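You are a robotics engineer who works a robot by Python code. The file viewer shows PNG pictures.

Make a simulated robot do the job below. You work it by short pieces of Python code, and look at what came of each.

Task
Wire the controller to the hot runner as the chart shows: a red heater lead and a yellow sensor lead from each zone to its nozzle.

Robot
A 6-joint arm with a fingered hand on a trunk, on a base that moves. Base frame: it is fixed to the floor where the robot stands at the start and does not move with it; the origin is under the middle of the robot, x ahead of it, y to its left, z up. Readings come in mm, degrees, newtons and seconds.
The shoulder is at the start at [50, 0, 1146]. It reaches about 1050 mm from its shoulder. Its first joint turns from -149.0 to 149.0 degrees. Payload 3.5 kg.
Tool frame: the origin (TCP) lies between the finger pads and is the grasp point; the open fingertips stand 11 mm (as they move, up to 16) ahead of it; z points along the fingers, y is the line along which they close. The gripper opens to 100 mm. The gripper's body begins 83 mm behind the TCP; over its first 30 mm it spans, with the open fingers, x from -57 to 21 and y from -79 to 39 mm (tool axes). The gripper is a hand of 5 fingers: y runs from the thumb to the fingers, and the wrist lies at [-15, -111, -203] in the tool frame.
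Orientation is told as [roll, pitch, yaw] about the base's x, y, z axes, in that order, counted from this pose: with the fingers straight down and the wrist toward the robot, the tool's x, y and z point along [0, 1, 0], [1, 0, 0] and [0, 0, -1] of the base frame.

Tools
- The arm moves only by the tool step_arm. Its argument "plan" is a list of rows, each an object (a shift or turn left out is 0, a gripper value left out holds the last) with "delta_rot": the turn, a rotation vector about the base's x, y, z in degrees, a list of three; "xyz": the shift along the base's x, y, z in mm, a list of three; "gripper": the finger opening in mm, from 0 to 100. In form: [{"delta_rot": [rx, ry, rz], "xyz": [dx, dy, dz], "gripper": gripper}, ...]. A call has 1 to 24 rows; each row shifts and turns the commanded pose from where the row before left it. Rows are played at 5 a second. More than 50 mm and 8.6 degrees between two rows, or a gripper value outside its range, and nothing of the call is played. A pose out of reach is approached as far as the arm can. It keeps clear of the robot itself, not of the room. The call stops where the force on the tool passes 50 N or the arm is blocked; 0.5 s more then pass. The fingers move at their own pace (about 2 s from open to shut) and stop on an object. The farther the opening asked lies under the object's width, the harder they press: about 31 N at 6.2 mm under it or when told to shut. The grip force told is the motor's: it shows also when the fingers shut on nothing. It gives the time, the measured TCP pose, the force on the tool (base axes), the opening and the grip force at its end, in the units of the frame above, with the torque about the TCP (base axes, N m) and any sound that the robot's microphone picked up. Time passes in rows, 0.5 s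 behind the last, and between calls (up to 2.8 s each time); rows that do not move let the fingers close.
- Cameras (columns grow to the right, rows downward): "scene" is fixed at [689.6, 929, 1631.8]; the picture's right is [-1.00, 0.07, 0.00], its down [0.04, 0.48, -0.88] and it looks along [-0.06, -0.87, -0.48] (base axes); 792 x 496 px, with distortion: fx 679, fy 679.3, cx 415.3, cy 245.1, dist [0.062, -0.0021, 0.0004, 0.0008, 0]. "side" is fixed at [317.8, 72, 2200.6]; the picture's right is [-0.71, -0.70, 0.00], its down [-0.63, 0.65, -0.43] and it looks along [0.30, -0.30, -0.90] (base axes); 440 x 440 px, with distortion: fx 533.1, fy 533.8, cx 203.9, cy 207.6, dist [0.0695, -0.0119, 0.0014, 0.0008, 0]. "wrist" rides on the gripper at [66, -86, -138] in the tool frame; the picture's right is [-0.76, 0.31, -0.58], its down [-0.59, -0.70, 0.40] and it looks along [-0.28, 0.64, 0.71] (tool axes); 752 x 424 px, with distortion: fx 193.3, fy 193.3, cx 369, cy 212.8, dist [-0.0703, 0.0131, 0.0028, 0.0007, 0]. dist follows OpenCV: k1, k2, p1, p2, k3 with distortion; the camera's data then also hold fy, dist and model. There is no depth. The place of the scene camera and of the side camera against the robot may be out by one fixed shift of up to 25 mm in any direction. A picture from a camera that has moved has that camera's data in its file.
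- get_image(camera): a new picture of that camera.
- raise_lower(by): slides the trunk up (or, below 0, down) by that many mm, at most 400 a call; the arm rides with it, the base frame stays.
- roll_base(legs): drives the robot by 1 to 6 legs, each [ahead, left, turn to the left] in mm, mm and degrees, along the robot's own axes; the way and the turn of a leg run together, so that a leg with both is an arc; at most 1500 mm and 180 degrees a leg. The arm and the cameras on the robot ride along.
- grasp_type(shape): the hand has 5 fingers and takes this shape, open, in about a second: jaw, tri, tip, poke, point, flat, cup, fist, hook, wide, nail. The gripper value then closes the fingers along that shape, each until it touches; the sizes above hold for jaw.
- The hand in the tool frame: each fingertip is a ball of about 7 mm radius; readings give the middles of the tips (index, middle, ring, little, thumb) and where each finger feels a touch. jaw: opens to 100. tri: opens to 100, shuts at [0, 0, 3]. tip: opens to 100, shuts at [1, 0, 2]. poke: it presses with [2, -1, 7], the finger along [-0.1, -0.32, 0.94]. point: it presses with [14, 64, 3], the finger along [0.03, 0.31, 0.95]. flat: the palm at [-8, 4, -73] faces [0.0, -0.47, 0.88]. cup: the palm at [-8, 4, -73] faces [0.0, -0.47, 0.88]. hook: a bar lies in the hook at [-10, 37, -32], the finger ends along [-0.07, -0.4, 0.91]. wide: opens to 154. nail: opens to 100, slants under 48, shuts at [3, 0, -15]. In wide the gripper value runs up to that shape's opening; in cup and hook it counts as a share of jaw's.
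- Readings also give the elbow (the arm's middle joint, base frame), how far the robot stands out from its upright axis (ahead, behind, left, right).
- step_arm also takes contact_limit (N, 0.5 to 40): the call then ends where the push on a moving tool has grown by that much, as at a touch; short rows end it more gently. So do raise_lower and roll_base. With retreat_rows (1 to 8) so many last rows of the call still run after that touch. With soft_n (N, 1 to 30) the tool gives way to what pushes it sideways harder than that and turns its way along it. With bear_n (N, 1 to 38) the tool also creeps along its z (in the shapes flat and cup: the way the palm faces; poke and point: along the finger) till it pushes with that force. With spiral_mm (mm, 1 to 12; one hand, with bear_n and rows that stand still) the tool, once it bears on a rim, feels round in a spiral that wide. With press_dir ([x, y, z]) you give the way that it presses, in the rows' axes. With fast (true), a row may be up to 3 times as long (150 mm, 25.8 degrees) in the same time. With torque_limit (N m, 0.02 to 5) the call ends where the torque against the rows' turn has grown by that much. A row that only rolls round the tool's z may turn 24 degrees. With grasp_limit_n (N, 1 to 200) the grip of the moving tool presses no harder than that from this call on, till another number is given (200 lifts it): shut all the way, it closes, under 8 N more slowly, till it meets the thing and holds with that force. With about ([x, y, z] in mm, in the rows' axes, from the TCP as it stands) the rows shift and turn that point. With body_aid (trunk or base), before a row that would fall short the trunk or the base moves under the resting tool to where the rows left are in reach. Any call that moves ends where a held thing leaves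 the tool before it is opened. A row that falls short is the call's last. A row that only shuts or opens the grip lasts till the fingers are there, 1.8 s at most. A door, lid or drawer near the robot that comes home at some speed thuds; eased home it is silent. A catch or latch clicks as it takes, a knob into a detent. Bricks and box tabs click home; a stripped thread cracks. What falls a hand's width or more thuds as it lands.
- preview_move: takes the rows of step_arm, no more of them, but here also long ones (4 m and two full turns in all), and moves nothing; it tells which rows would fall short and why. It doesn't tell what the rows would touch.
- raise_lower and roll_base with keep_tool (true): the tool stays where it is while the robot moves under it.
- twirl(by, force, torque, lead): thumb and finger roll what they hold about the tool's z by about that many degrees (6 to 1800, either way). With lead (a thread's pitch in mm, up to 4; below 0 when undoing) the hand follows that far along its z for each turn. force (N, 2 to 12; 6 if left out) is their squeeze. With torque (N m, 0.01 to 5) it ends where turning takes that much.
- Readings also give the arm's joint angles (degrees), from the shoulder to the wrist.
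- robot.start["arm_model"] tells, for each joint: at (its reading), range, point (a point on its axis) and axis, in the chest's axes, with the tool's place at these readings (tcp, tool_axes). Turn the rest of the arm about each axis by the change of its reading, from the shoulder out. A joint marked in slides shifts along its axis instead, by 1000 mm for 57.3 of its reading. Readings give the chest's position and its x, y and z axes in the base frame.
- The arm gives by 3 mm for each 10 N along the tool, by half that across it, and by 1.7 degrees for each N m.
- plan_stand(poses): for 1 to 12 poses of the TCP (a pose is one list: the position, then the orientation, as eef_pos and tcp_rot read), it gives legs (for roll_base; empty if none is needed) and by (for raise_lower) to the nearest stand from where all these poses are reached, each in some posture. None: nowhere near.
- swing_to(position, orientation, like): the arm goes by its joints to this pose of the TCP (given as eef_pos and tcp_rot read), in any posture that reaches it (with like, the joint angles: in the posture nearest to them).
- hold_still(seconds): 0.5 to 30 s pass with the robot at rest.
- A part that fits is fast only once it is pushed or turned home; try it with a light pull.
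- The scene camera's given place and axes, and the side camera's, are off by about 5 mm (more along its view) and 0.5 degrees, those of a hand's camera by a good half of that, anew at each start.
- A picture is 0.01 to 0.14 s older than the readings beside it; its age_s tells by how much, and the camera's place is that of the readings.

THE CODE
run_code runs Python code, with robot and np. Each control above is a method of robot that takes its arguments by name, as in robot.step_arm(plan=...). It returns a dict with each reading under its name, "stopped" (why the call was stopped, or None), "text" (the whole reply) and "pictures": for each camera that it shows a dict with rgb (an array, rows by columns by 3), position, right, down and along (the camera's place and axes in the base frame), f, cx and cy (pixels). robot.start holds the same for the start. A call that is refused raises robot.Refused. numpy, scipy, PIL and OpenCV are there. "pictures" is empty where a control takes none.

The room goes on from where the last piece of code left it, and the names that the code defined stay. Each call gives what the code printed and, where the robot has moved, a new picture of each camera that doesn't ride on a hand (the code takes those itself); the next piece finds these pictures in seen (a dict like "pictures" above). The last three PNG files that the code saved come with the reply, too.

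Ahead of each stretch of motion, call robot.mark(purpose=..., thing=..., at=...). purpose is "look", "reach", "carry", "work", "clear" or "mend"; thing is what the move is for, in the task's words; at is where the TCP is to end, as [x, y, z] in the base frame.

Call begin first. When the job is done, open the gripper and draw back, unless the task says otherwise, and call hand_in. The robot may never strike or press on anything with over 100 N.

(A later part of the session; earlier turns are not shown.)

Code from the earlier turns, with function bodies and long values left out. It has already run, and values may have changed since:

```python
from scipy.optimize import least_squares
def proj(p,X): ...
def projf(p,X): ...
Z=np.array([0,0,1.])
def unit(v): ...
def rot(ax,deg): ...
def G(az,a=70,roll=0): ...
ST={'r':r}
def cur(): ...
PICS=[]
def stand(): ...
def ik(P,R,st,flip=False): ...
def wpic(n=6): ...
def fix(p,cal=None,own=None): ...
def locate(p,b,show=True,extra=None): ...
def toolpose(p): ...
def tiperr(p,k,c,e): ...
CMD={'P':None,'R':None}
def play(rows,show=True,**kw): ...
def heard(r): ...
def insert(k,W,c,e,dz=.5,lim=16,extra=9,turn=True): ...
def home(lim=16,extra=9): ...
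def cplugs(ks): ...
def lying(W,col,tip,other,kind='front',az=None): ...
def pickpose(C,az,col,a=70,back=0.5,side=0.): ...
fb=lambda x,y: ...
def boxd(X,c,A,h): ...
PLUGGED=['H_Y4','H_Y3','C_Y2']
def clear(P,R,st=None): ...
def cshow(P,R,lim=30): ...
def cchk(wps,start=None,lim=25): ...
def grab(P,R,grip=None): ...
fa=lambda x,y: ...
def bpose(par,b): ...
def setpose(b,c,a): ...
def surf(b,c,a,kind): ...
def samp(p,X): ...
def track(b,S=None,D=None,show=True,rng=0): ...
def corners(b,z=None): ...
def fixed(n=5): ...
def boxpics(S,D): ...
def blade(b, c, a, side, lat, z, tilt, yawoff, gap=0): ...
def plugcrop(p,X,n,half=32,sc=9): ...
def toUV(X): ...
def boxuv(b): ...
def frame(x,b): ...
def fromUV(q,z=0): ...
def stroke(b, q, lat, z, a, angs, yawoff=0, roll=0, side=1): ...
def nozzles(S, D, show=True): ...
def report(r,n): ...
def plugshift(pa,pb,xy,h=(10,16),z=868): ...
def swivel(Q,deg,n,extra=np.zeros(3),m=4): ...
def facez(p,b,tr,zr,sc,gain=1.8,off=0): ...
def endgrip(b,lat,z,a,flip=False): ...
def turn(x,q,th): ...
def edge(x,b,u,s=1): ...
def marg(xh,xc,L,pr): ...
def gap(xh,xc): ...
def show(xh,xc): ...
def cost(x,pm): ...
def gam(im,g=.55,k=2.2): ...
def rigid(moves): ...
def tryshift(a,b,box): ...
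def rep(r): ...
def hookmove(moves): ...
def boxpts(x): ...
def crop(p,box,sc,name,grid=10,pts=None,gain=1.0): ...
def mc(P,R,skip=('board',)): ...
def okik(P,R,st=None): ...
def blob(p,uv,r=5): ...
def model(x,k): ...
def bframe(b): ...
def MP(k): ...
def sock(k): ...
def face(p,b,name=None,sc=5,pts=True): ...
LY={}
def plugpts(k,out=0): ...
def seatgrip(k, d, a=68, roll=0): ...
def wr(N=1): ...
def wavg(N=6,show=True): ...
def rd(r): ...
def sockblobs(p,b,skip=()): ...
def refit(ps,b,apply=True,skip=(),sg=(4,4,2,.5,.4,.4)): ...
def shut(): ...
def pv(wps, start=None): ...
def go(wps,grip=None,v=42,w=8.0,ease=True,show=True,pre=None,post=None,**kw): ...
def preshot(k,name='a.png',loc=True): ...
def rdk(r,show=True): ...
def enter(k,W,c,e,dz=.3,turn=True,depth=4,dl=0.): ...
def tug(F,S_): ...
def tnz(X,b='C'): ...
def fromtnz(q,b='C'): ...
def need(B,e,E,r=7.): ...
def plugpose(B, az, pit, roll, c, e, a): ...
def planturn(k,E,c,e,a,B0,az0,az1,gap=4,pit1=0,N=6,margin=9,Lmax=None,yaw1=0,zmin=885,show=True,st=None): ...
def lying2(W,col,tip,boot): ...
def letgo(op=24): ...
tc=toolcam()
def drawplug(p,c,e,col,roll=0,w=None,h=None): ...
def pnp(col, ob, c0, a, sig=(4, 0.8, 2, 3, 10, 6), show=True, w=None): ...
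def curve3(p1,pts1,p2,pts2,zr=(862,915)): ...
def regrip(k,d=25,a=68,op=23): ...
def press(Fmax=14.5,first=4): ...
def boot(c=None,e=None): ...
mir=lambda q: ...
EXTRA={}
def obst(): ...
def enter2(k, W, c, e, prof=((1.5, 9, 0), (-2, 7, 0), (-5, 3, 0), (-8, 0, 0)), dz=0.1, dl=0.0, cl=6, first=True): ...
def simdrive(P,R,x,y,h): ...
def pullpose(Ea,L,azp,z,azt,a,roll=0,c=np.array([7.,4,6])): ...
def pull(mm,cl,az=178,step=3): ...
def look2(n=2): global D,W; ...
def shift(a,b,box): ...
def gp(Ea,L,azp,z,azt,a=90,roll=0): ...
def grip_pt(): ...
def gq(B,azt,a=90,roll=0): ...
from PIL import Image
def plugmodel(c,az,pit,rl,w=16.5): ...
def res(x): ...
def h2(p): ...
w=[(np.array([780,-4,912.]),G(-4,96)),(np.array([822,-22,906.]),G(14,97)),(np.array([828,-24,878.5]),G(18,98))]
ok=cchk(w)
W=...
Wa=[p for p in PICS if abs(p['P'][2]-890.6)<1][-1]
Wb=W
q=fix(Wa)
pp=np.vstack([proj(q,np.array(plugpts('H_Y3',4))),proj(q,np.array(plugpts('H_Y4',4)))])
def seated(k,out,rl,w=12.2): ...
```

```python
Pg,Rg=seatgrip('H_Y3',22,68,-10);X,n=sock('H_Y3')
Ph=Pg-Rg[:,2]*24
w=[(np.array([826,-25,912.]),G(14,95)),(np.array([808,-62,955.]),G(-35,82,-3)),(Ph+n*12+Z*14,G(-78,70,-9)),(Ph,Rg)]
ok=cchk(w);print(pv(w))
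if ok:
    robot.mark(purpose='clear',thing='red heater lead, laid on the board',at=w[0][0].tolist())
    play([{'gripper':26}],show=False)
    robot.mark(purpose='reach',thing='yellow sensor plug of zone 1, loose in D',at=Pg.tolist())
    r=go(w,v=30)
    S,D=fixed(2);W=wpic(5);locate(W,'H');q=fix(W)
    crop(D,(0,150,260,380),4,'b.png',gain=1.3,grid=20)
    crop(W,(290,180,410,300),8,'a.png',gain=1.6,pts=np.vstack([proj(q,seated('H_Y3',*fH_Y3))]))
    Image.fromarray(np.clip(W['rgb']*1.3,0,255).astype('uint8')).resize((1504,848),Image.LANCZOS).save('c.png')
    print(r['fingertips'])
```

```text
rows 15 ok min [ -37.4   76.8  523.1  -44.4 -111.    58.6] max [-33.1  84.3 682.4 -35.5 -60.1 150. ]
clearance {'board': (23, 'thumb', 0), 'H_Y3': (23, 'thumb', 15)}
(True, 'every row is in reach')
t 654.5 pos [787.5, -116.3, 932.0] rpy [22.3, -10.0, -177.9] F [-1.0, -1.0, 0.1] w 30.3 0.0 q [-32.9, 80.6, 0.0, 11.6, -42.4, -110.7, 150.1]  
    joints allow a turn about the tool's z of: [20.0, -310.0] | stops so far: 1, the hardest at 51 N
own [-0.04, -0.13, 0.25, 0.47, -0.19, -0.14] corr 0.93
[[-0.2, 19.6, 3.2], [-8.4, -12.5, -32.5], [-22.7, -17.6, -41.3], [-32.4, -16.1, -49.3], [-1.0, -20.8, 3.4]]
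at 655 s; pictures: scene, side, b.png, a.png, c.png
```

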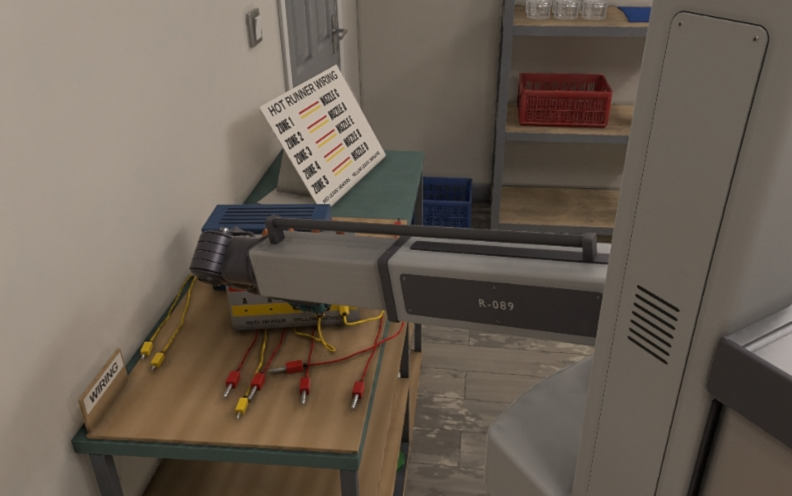

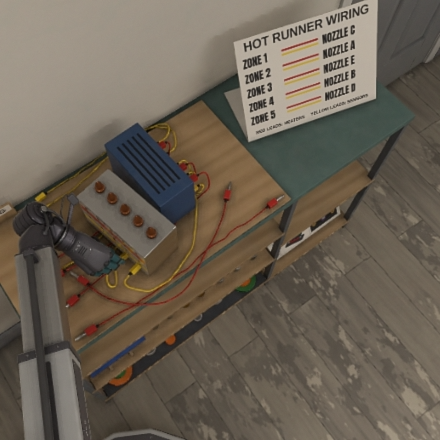

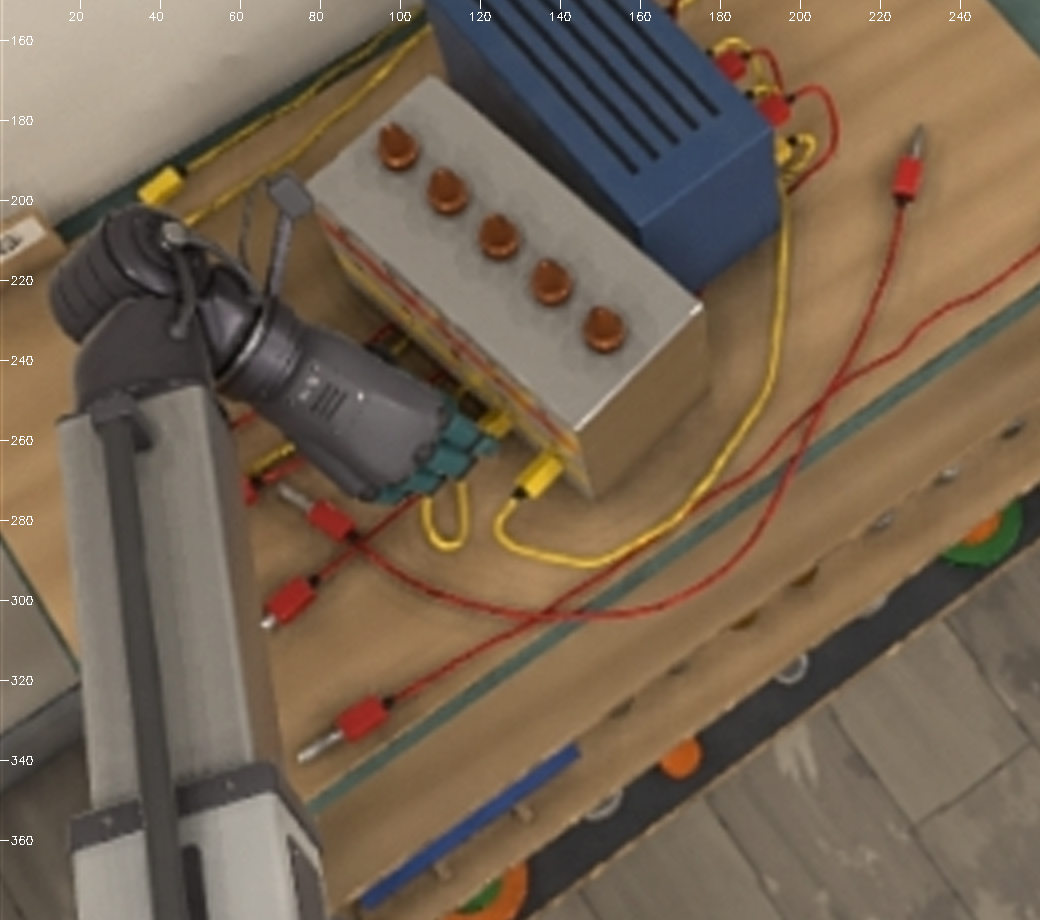

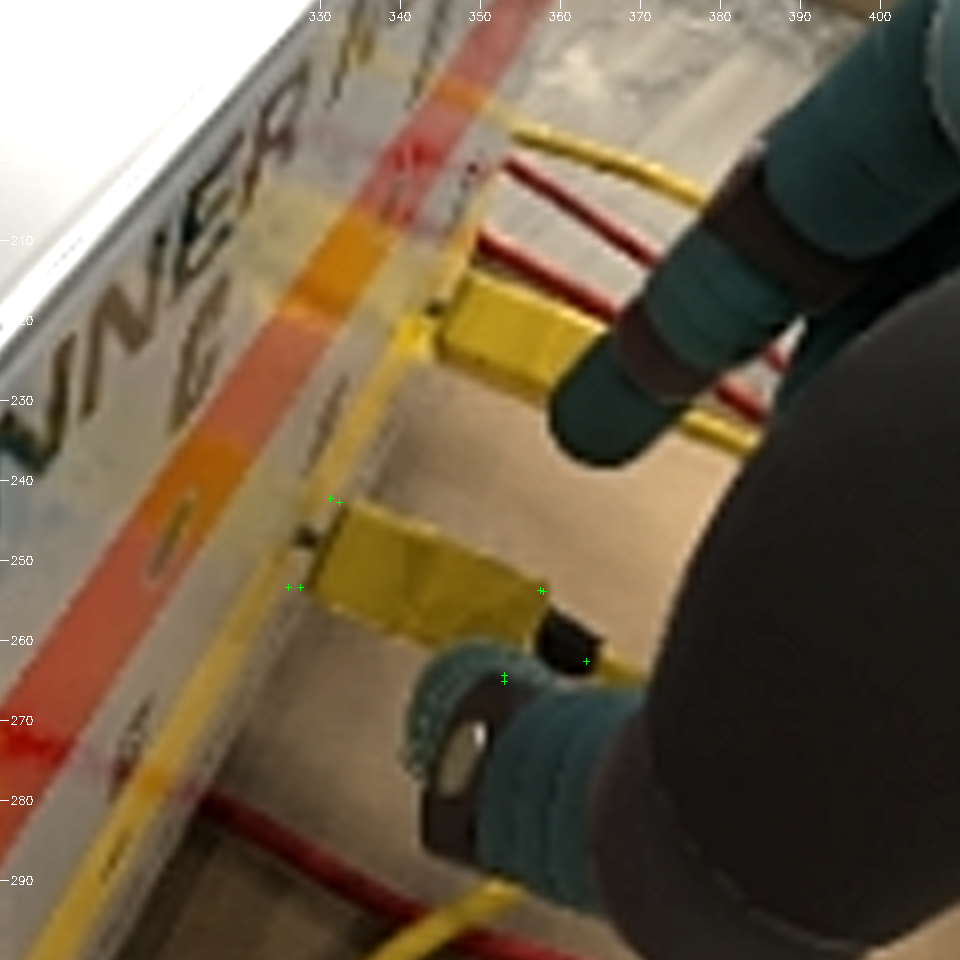

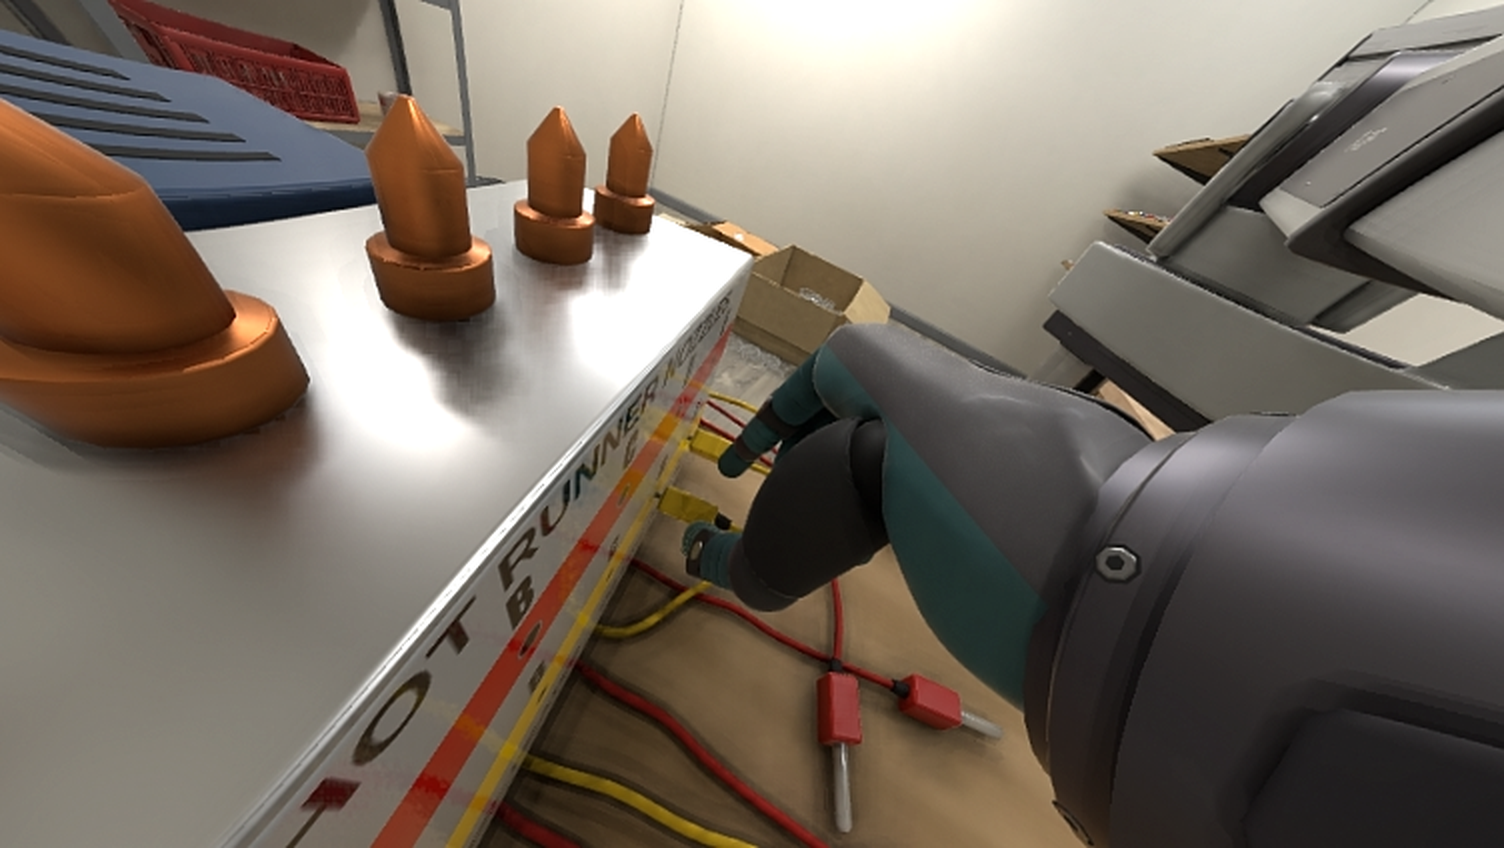

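```python
Pg,Rg=seatgrip('H_Y3',22.8,68,-10);Pg=Pg-Rg[:,1]*1.0
r=go([(Pg,Rg)],v=10,ease=False,show=False)
W=shut();locate(W,'H');q=fix(W)
crop(W,(302,205,392,275),12,'a.png',gain=1.6,pts=np.vstack([proj(q,seated('H_Y3',4,-37,11.5))]))
print(ST['r']['force'],ST['r']['moment'])
```

```text
t 657.5 pos [787.3, -124.7, 909.9] rpy [21.9, -10.1, -177.8] F [1.4, 0.4, 0.2] w 10.1 31.1 q [-32.1, 78.8, 0.0, 12.0, -42.1, -109.0, 150.5]  
    mean force: [0.32, 0.17, 0.03] | touch: [[-0.5, 11.0, 4.2], -, -, -, [1.1, -3.0, 1.0]] | joints allow a turn about the tool's z of: [20.0, -310.0] | stops so far: 1, the hardest at 51 N
[[1.5, 13.4, 2.5], [-9.5, -14.5, -36.9], [-22.2, -18.8, -48.0], [-31.6, -17.7, -57.1], [0.6, -7.2, 1.2]]
own [1.39, -0.05, -0.83, -0.03, -0.4, -0.07] corr 0.88
[1.4, 0.4, 0.2] [0.01, 0.01, 0.01]
at 657 s; pictures: scene, side, a.png
```

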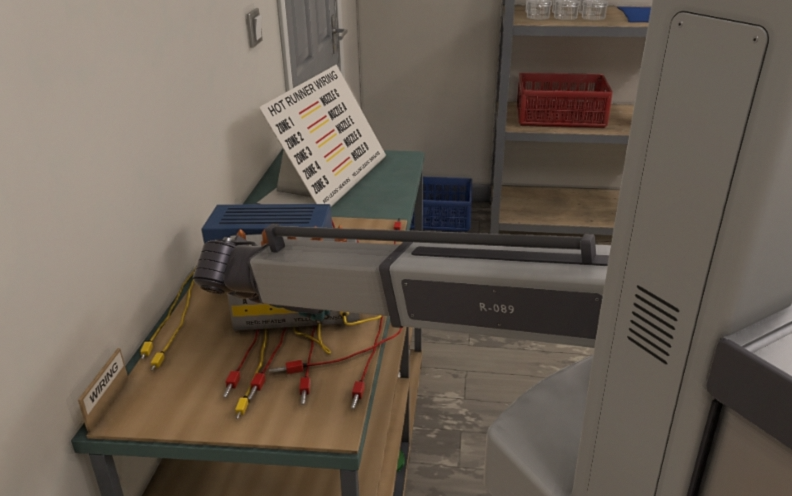

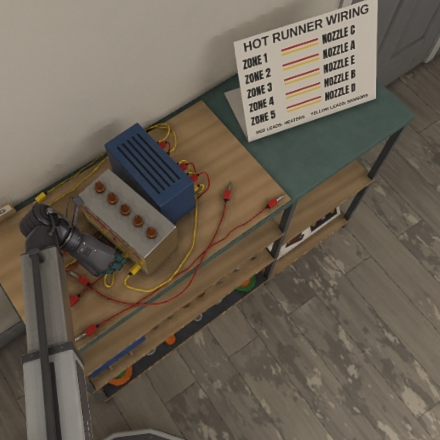

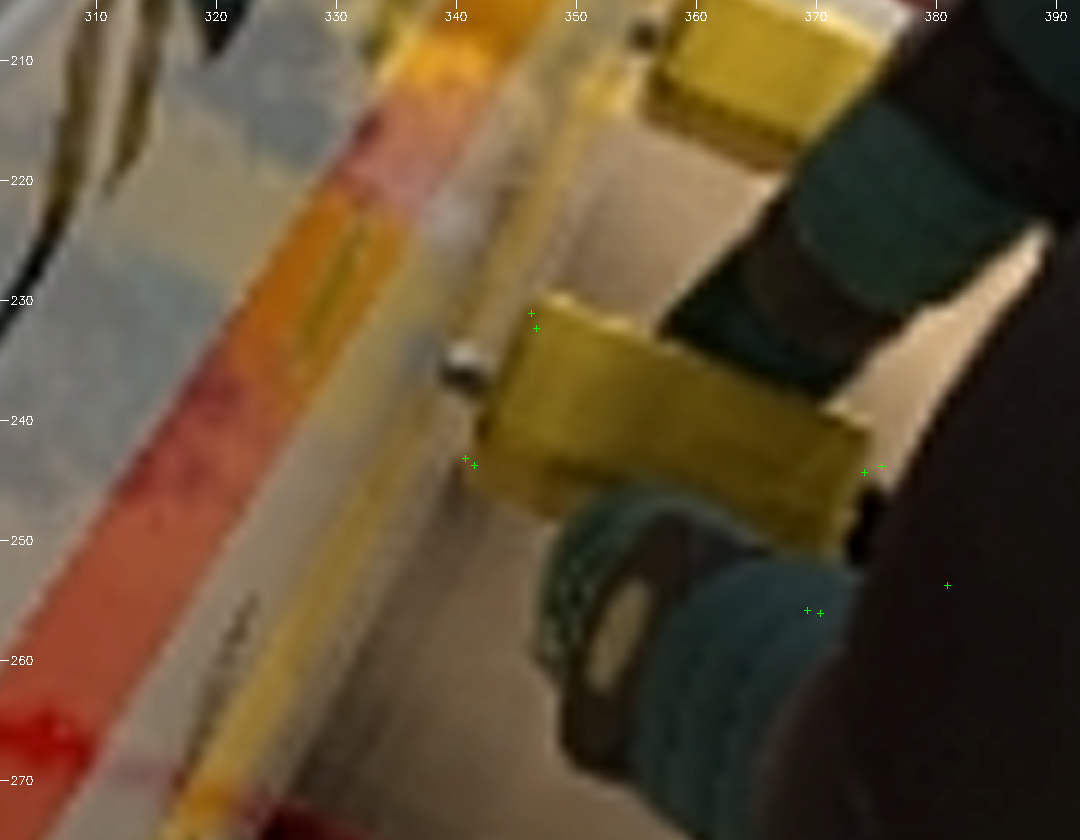

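```python
X3,n=sock('H_Y3');X2,_=sock('H_Y2');P0=CMD['P'].copy();R0=CMD['R'].copy()
w=[(P0+n*8,R0),(P0+n*15,R0),(P0+n*18+(X2-X3)*.5,R0),(P0+n*15+(X2-X3),R0)]
PLUGGED.remove('H_Y3')
ok=cchk(w);print(pv(w))
robot.mark(purpose='carry',thing='yellow sensor plug of zone 1, from D to nozzle C',at=w[-1][0].tolist())
rows=[{'xyz':(n*3).tolist()},{'xyz':(n*5).tolist()},{'xyz':(n*6).tolist()},{'xyz':(n*3+(X2-X3)*.2).tolist()},{'xyz':((X2-X3)*.35).tolist()},{'xyz':((X2-X3)*.3-n*1).tolist()},{'xyz':((X2-X3)*.15-n*1).tolist()}]
r=play(rows)
W=preshot('H_Y2')
crop(W,(302,205,382,260),14,'b.png',gain=1.7,pts=proj(fix(W),X2))
```

```text
rows 2 ok min [ -35.3   78.9  688.3  -42.1 -111.5  150.6] max [ -32.4   79.4  719.3  -40.9 -109.3  152.6]
clearance {'H': (18, 'thumb', 0), 'H_Y4': (15, 'pip', 0)}
(True, 'every row is in reach')
t 659.3 pos [833.1, -109.2, 909.2] rpy [21.9, -10.2, -177.8] F [0.8, 0.0, 0.2] w 10.1 30.6 q [-35.1, 79.3, 0.0, 13.7, -40.8, -111.4, 152.5]  
    touch: [[0.4, 10.8, 3.9], -, -, -, [0.0, -2.0, 1.1]] | joints allow a turn about the tool's z of: [20.0, -320.0] | heard: pop | stops so far: 1, the hardest at 51 N
own [-0.41, -0.25, 0.29, 0.34, -0.03, -0.21] corr 0.90
[[2.2, 15.0, 2.4], [-8.4, -16.7, -48.8], [-22.5, -18.9, -54.4], [-32.2, -16.7, -62.9], [0.6, -7.2, 1.2]]
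at 659 s; pictures: scene, side, a.png, b.png
```

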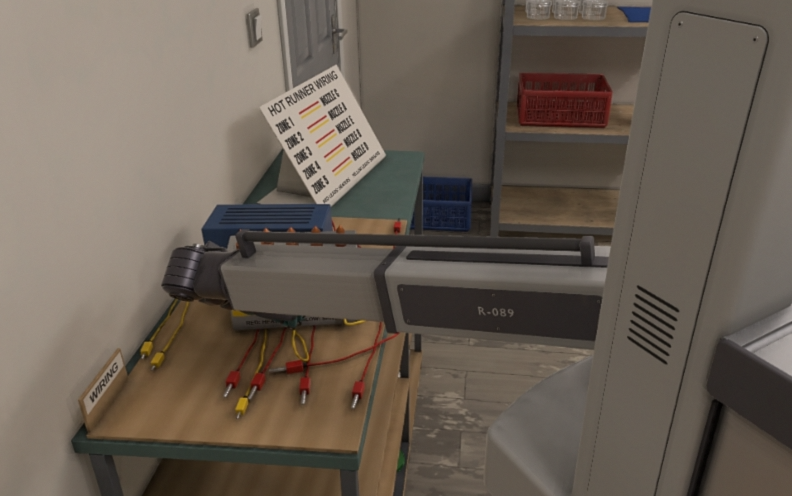

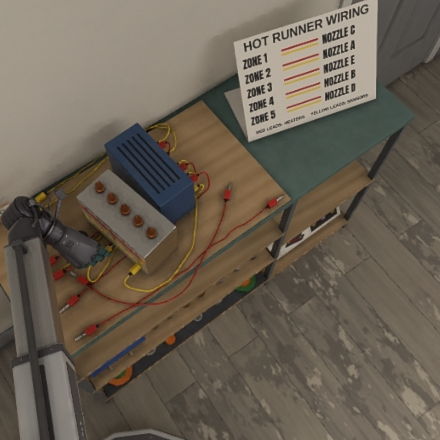

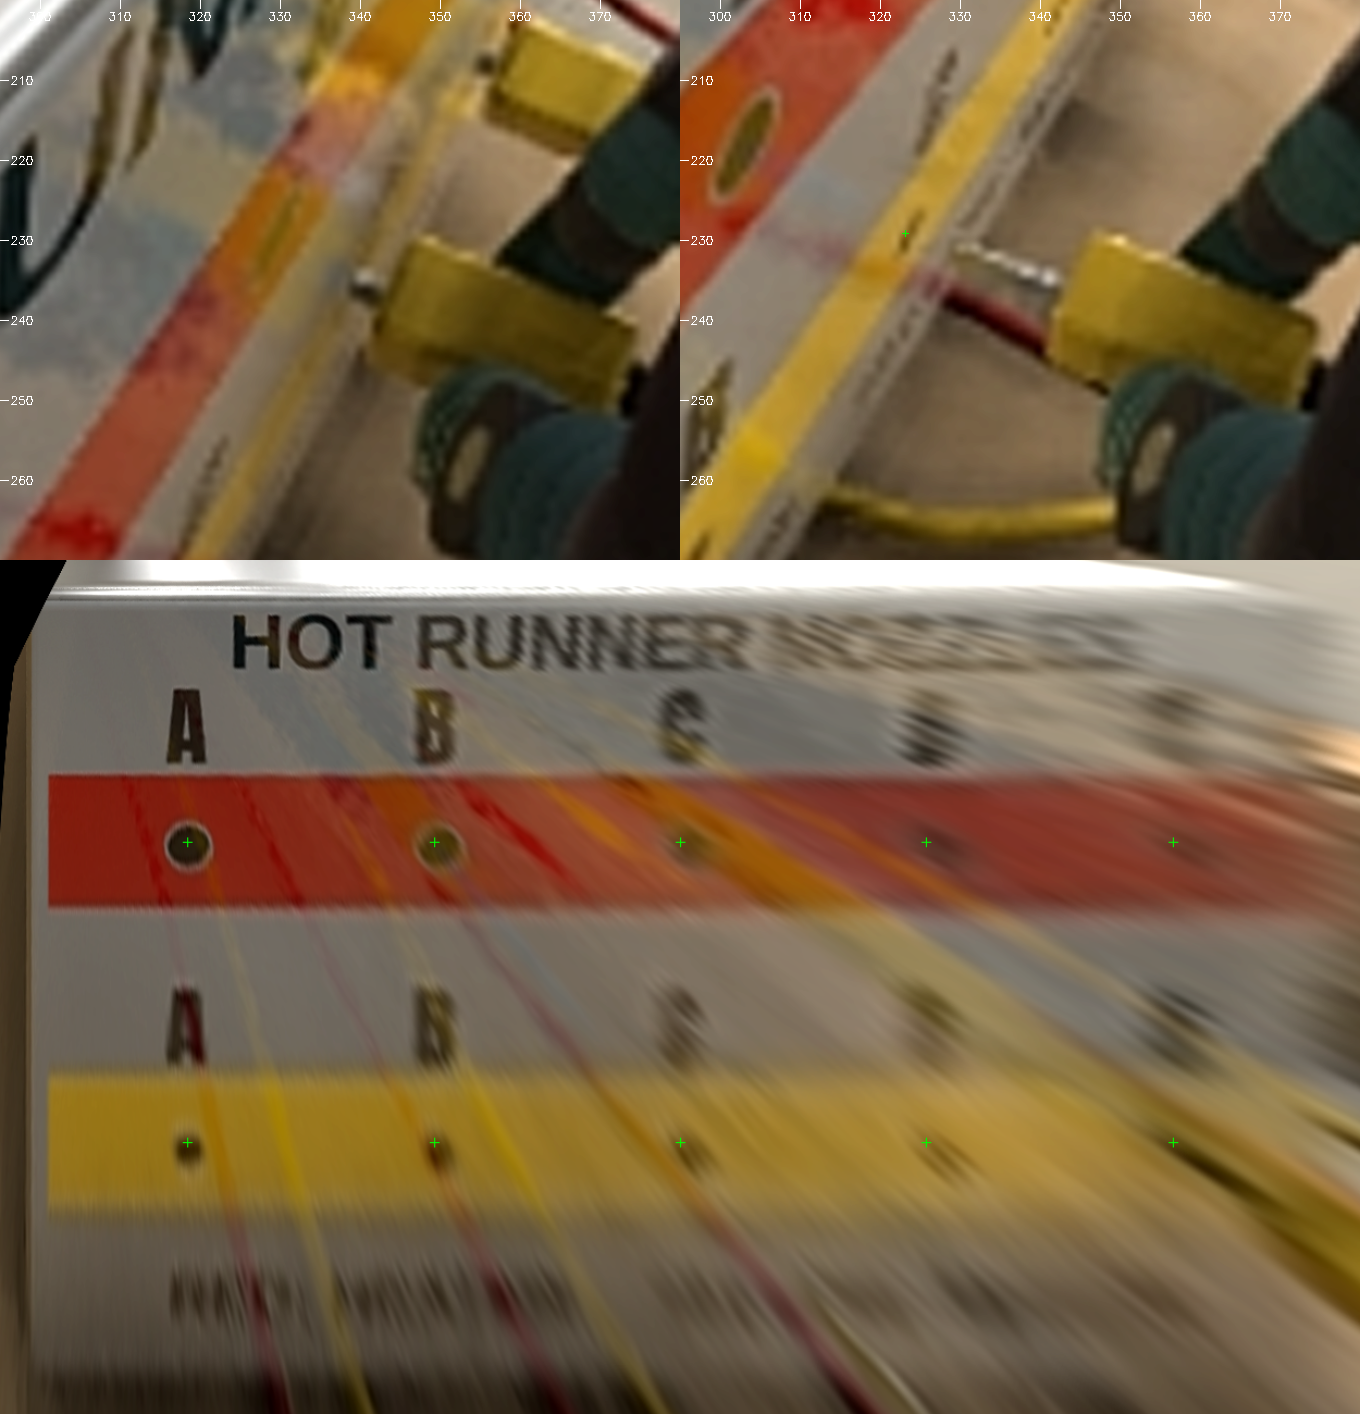

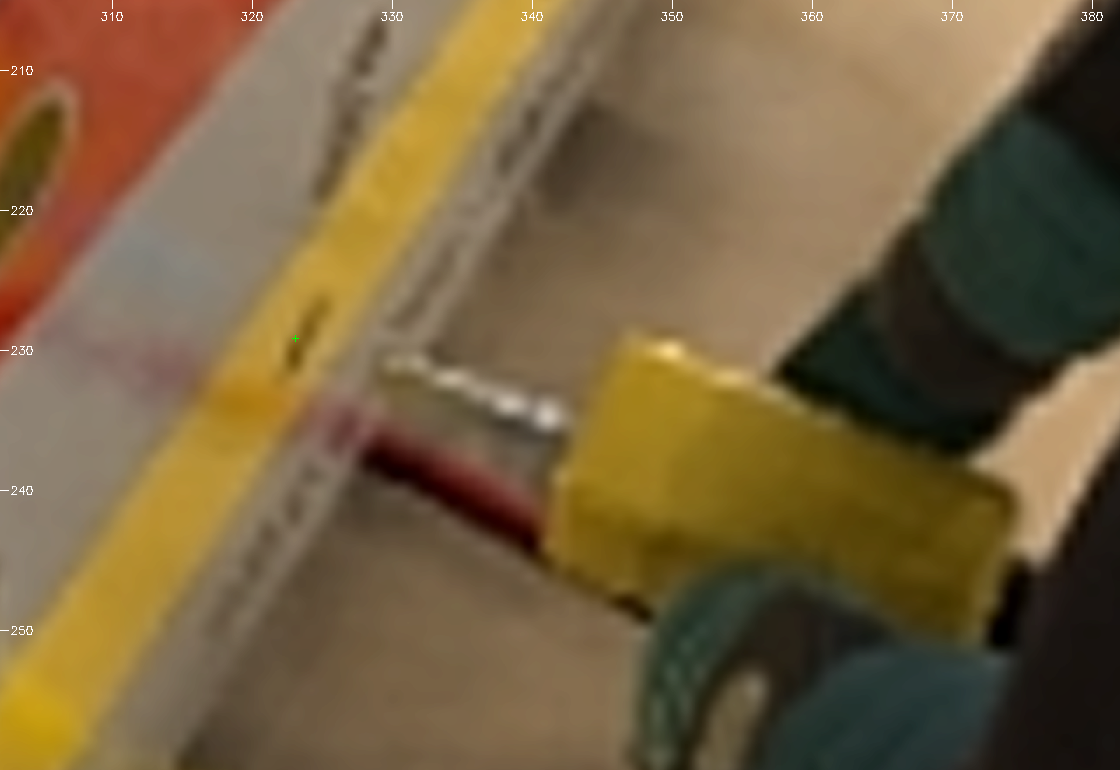

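```python
A=68;Pq,Rq=toolpose(ST['gp']);c0=Rq.T@(X3+n*18-Pq);print(c0,Rq.T@(-n))
c0[1]=(c0[1]+3.0)/2
HC,HE,rl=pnp('Y',{0:(346.6,229),2:(341.8,239.5),3:(341.2,245),4:(374.7,240),8:(328.8,231.0)},c0,A,sig=(2,1,.8,3,2.5,10))
tiperr(W,'H_Y2',HC,HE)
refit([W],'H',apply=False,skip=('H_Y2','H_Y3','H_R3','H_R4','H_R2'))
crop(W,(302,205,382,260),14,'b.png',gain=1.7,pts=np.vstack([projf(tc,drawplug(None,HC,HE,'Y',rl)),proj(fix(W),X2)]))
```

```text
[2.  3.7 2.6] [ 0.9 -0.   0.4]
fwd,lat,up,yaw,pitch,roll [ 0.7  1.  -0.1 -0.5 -0.5 -6.2] sd [0.2 0.5 0.7 1.3 1.7 3.4] res [ 0.5 -1.9 -1.2  1.2 -2.2  1.5  1.6 -0.3  0.7 -0.1] c [2.6 4.3 3. ] tip [28.5  4.1 13.7]
H_Y2 tip: right 1.16 up -0.35 gap 5.47 | axis right -0.3 up -1.1 deg
[['H_R0', 'H_R1', 'H_Y0', 'H_Y1']] d [0.76, 1.07, 0.0, 0.06, 0.04, 0.2] res [ 0.  -0.2 -0.3  0.2  0.1  0.2  0.2 -0.1] | centre [ 834.  -199.7] az 92.2 moved 10.1
at 659 s; pictures: b.png
```

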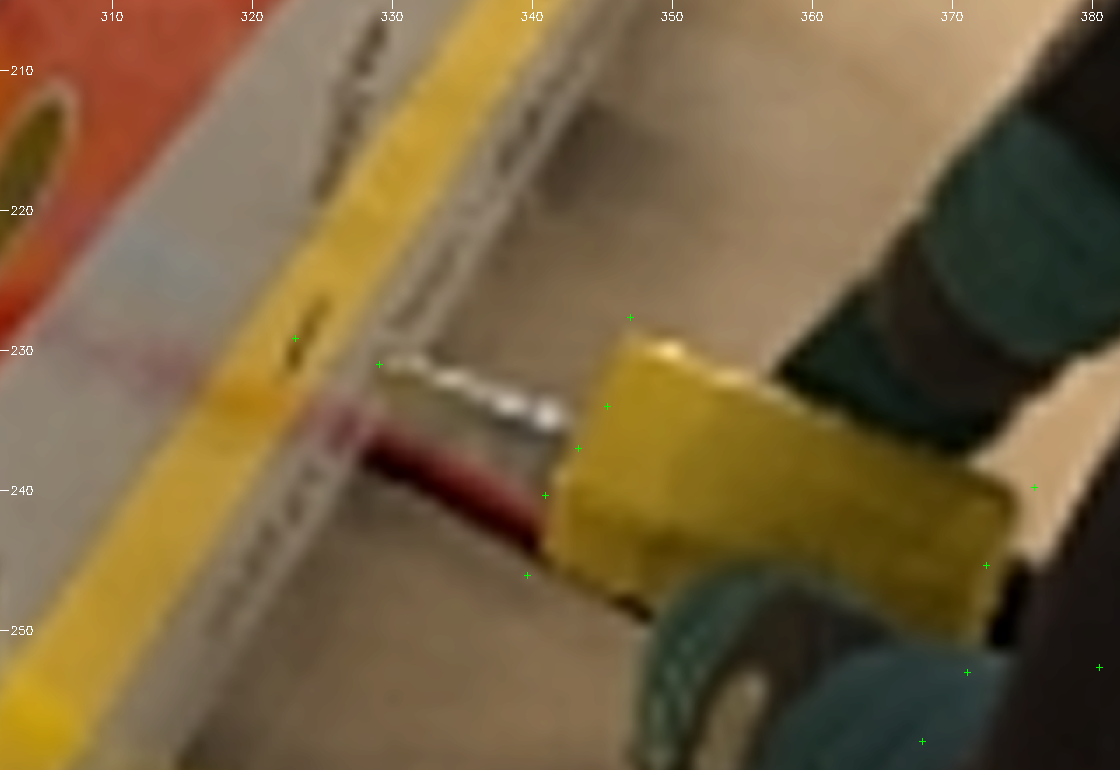

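```python
k='H_Y2'
ok=enter(k,W,HC,HE,dz=0.55,dl=0.75,turn=False)
print(ok)
if ok:
    ok,F,S_=press();print(ok,F,S_)
    if ok: print('holds',tug(F,S_))
W=wpic(4);crop(W,(302,195,392,275),12,'a.png',gain=1.6)
```

```text
H_Y2 tip: right 1.16 up -0.35 gap 5.47 | axis right -0.3 up -1.1 deg
depth 3.9 axial 2.0 side 0.5 up -0.3 yaw@pin -0.006 tips [2.2, 15.0, 2.4] [0.8, -6.5, 0.5] [] 
True
depth 13.2 axial 2.3 side -1.0 up 0.3 yaw@pin -0.047 tips [2.2, 15.0, 2.4] [-0.9, -5.7, 0.9] [] STOP
depth 13.1 axial 11.2 side 2.9 up -0.4 yaw@pin -0.062 tips [2.2, 15.0, 2.4] [-0.9, -5.7, 0.9] [] 
depth 16.1 axial 12.2 side 4.5 up 0.1 yaw@pin -0.027 tips [-0.4, 15.4, 3.2] [-0.4, -5.8, 1.3] ['heard: snap'] 
True 12.179353944287765 4.545820423706531
depth 12.5 axial -7.3 side -1.0 up -0.3 yaw@pin 0.064 tips [1.3, 14.5, 3.3] [2.6, -5.9, 0.1] [] 
holds True
at 665 s; pictures: scene, side, a.png
```

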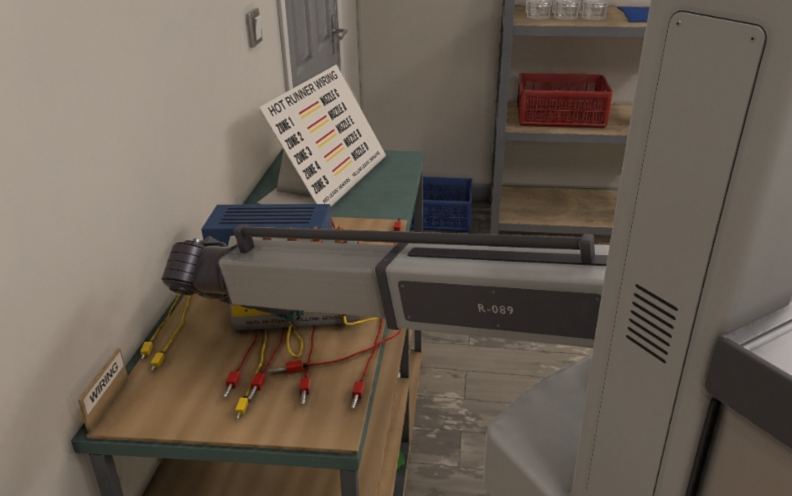

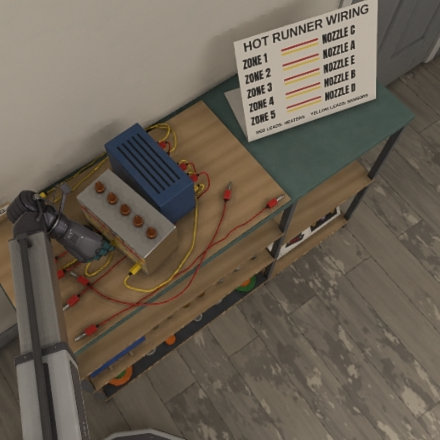

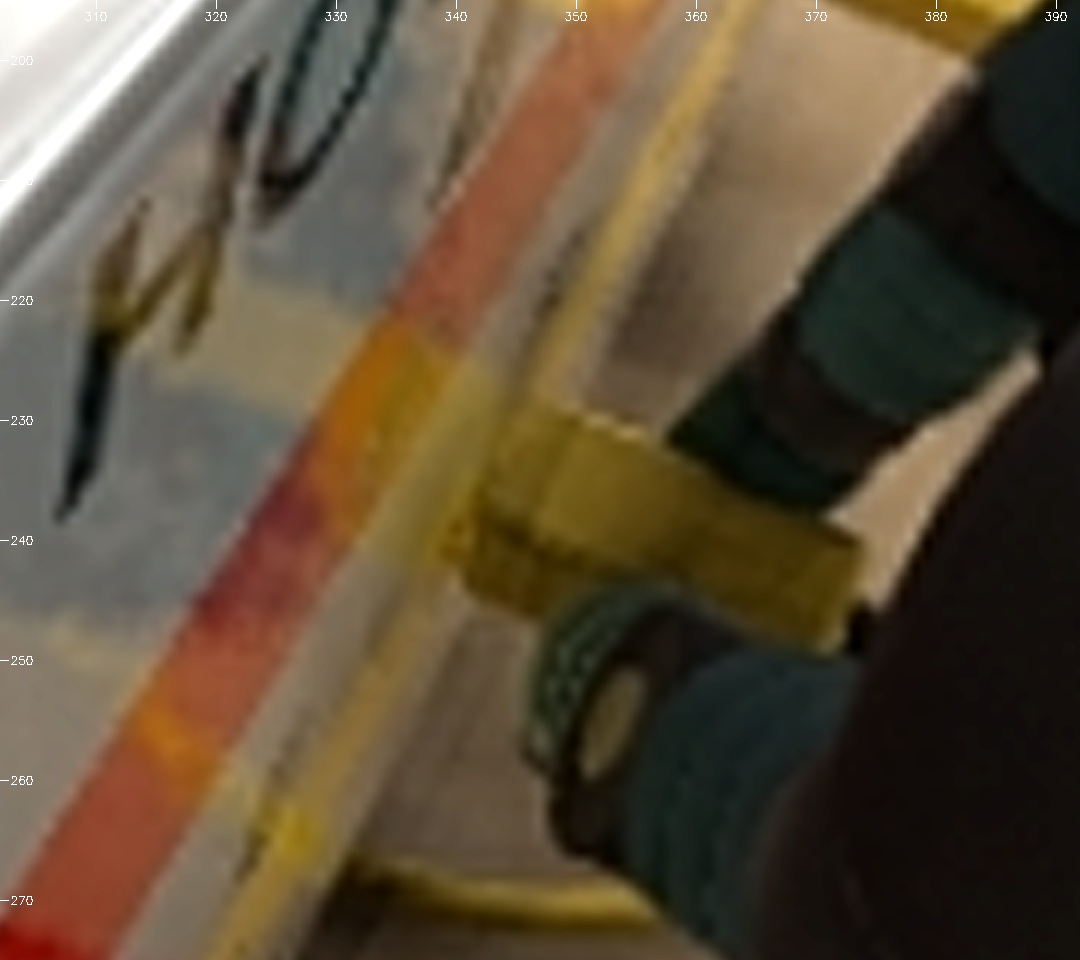

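```python
robot.mark(purpose='clear',thing='yellow sensor plug in C',at=(cur()[0]+Z*25).tolist())
P,R=letgo(24);PLUGGED.append('H_Y2')
k='H_Y4';X,n=sock(k);Pg,Rg=seatgrip(k,23.3,68,-11);Pg=Pg-Rg[:,1]*2.0
w=[(P-R[:,2]*20,R),((P+Pg)/2-Rg[:,2]*32,Rg),(Pg-Rg[:,2]*20,Rg),(Pg,Rg)]
ok=cchk(w)
robot.mark(purpose='reach',thing='yellow sensor plug of zone 3, loose in E',at=Pg.tolist())
r=go(w,v=20)
W=wpic(4);locate(W,'H');q=fix(W)
crop(W,(302,205,392,285),12,'a.png',gain=1.6,pts=np.vstack([proj(q,seated('H_Y4',4,-30,11.5))]));print(r['fingertips'])
```

```text
rows 5 ok min [ -35.    78.   648.9  -43.5 -112.8  148.9] max [ -30.5   81.2  730.2  -41.4 -108.   151.6]
clearance {'H': (17, 'thumb', 0), 'H_Y2': (13, 'curl', 0), 'H_Y4': (11, 'thumb', 5)}
t 667.7 pos [742.6, -124.3, 908.9] rpy [22.3, -10.8, -178.0] F [0.8, 0.7, -0.4] w 28.7 0.1 q [-30.2, 78.0, 0.0, 9.9, -43.4, -107.5, 149.6]  
    joints allow a turn about the tool's z of: [20.0, -100.0] | stops so far: 1, the hardest at 51 N
own [-0.03, 0.0, -0.5, 0.63, 0.03, -0.16] corr 0.84
[[1.0, 18.4, 3.5], [-9.1, -12.1, -32.0], [-22.7, -16.4, -41.4], [-33.0, -14.9, -48.6], [-0.2, -19.9, 3.4]]
at 668 s; pictures: scene, side, a.png
```

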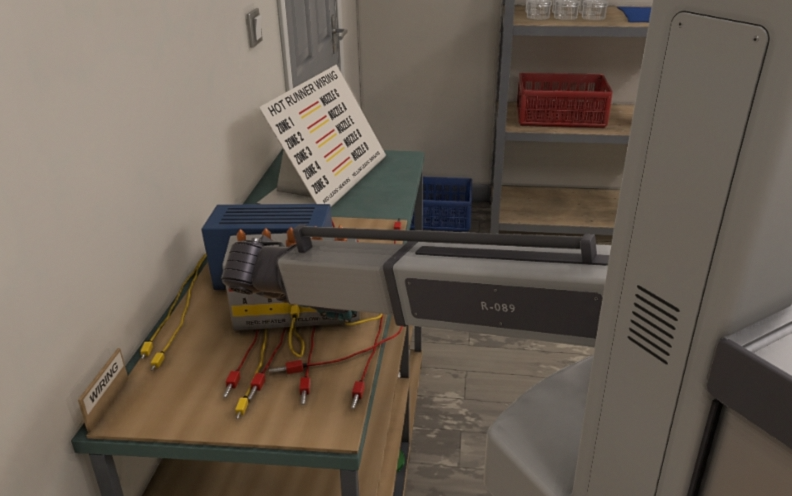

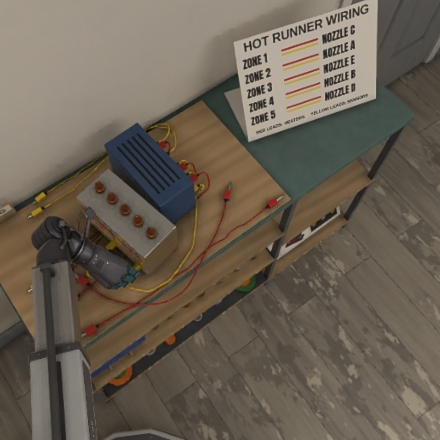

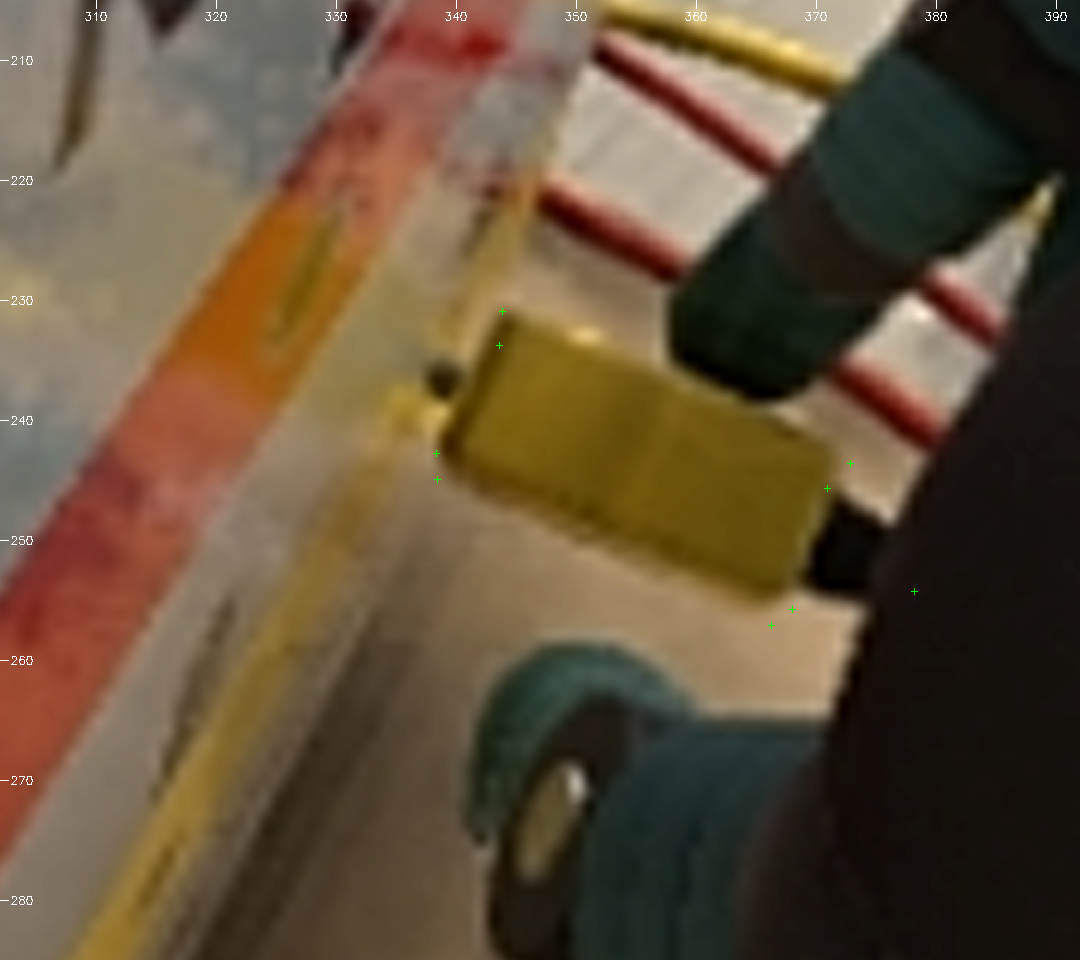

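```python
robot.mark(purpose='work',thing='yellow sensor plug of zone 3 home into E',at=(cur()[0]-n*5).tolist())
W=shut();Rn=CMD['R'];y=np.cross(Z,n)*np.sign(np.cross(Z,n)@Rn[:,1]);PL=14.
ST['ins']=dict(k=k,P0=CMD['P'].copy(),gap=-10.,n=n,PL=PL,y=y,side=0.)
if 8<ST['r']['grip_width']<16:
    ok,F,S_=press();print(ok,F,S_)
    if ok: print('holds',tug(F,S_))
W2=wpic(4);Image.fromarray(np.hstack([crop(W,(302,195,392,275),7,None,gain=1.6),crop(W2,(302,195,392,275),7,None,gain=1.6)])).save('a.png')
```

```text
t 669.2 pos [742.9, -124.3, 908.6] rpy [22.3, -10.8, -178.0] F [-0.8, 1.4, 0.5] w 11.1 30.8 q [-30.2, 78.0, 0.0, 10.0, -43.4, -107.6, 149.6]  
    mean force: [0.22, 0.17, 0.08] | touch: [[0.9, 10.8, 3.7], -, -, -, [0.8, -3.6, 0.9]] | joints allow a turn about the tool's z of: [20.0, -100.0] | stops so far: 1, the hardest at 51 N
[[2.2, 14.8, 2.5], [-9.6, -11.9, -34.3], [-22.1, -16.9, -42.3], [-33.1, -16.1, -50.6], [0.7, -8.5, 2.5]]
depth 16.4 axial 6.6 side 1.0 up 0.4 yaw@pin -0.064 tips [0.8, 16.7, 4.2] [0.8, -4.3, 1.3] ['heard: snap'] STOP
True 6.640603423205969 0.9512948062779504
depth 13.3 axial -6.3 side -1.6 up -0.4 yaw@pin 0.037 tips [0.3, 15.8, 3.1] [2.3, -5.1, 1.3] [] 
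holds True
at 672 s; pictures: scene, side, a.png
```

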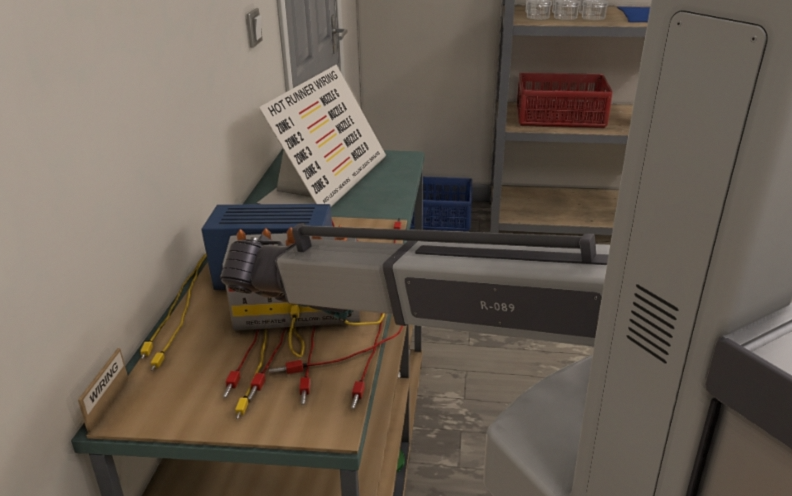

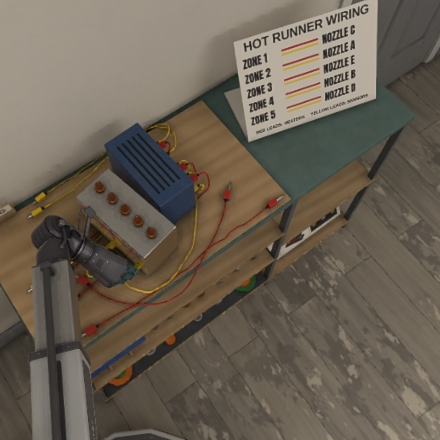

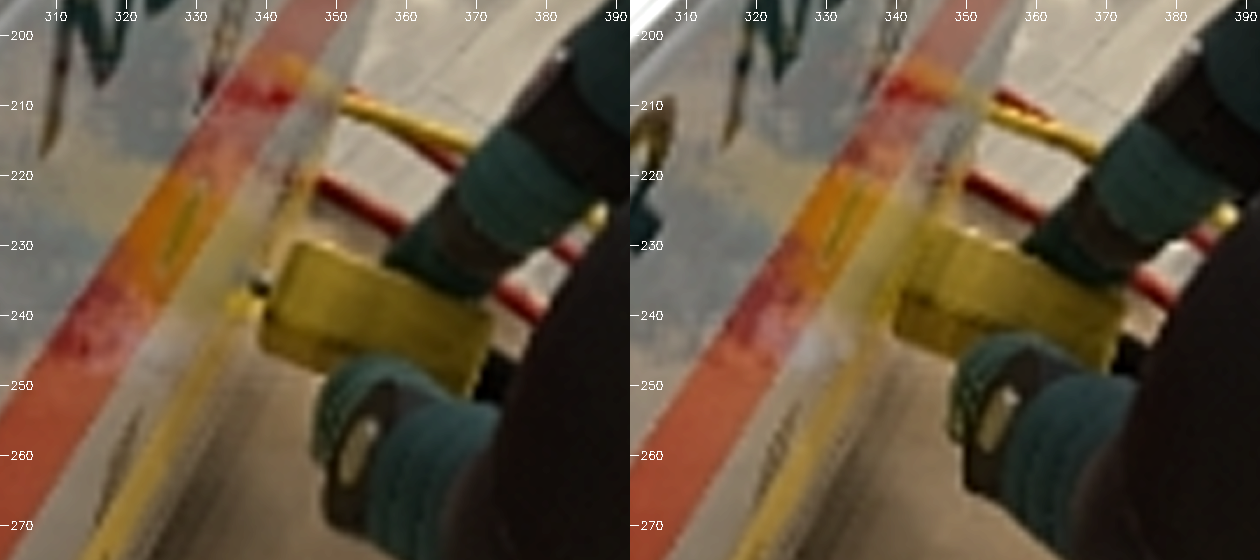

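```python
print(type(LY)); 
try:
    for k_,v in LY.items(): print(k_,np.round(v,0).tolist() if not isinstance(v,dict) else v)
except Exception as e: print(e,LY)
print(EXTRA)
S,D=fixed(6)
crop(D,(10,100,230,260),6,'a.png',gain=1.3,grid=10)
crop(S,(120,190,300,430),5,'b.png',gain=1.4,grid=10)
print([ (k_,sock(k_)[0].round()) for k_ in ('C_Y0','C_Y1','C_Y2','C_Y3','C_Y4')])
print({b:[fromtnz((t_,n_,0),b)[:2].round() for t_ in (-119,119) for n_ in (0,-108.6)] for b in 'HC'})
```

```text
<class 'dict'>
setting an array element with a sequence. The requested array has an inhomogeneous shape after 1 dimensions. The detected shape was (2,) + inhomogeneous part. {'Y4': (array([ 832.4, -480. ,  867.5]), -82.23005851640943), 'Y3': (array([ 807.4, -503.5,  867.5]), -106.63033079287649), 'R1': (array([ 848.3, -520.3,  868.5]), -114.31813954921783), 'Y3b': (array([ 810. , -505.6,  867.5]), -107.44856279020016), 'R1b': (array([ 848.9, -521.1,  868.5]), -115.83733489341198), 'R2': (array([ 771. , -522.2,  868.5]), -114.97984010349448), 'R3': (array([ 707.1, -527.8,  868.5]), -126.12510124532294), 'R4': (array([ 672. , -531.9,  868.5]), -99.67231863006242), 'R5': (array([ 622.2, -528.9,  868.5]), -97.54167848565616)}
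{'loopR3': ('C', (-92, 45, 935), (3, 10, 25)), 'loopR2': ('C', (-48, 42, 935), (3, 9, 25)), 'loopR1': ('C', (35, 35, 935), (10, 9, 25))}
[('C_Y0', array([ 796., -375.,  910.])), ('C_Y1', array([ 841., -380.,  909.])), ('C_Y2', array([ 885., -385.,  908.])), ('C_Y3', array([ 930., -389.,  907.])), ('C_Y4', array([ 975., -394.,  906.]))]
{'H': [array([ 950., -142.]), array([ 954., -251.]), array([ 712., -151.]), array([ 716., -260.])], 'C': [array([ 768., -372.]), array([ 779., -264.]), array([1004., -398.]), array([1016., -290.])]}
at 672 s; pictures: a.png, b.png
```

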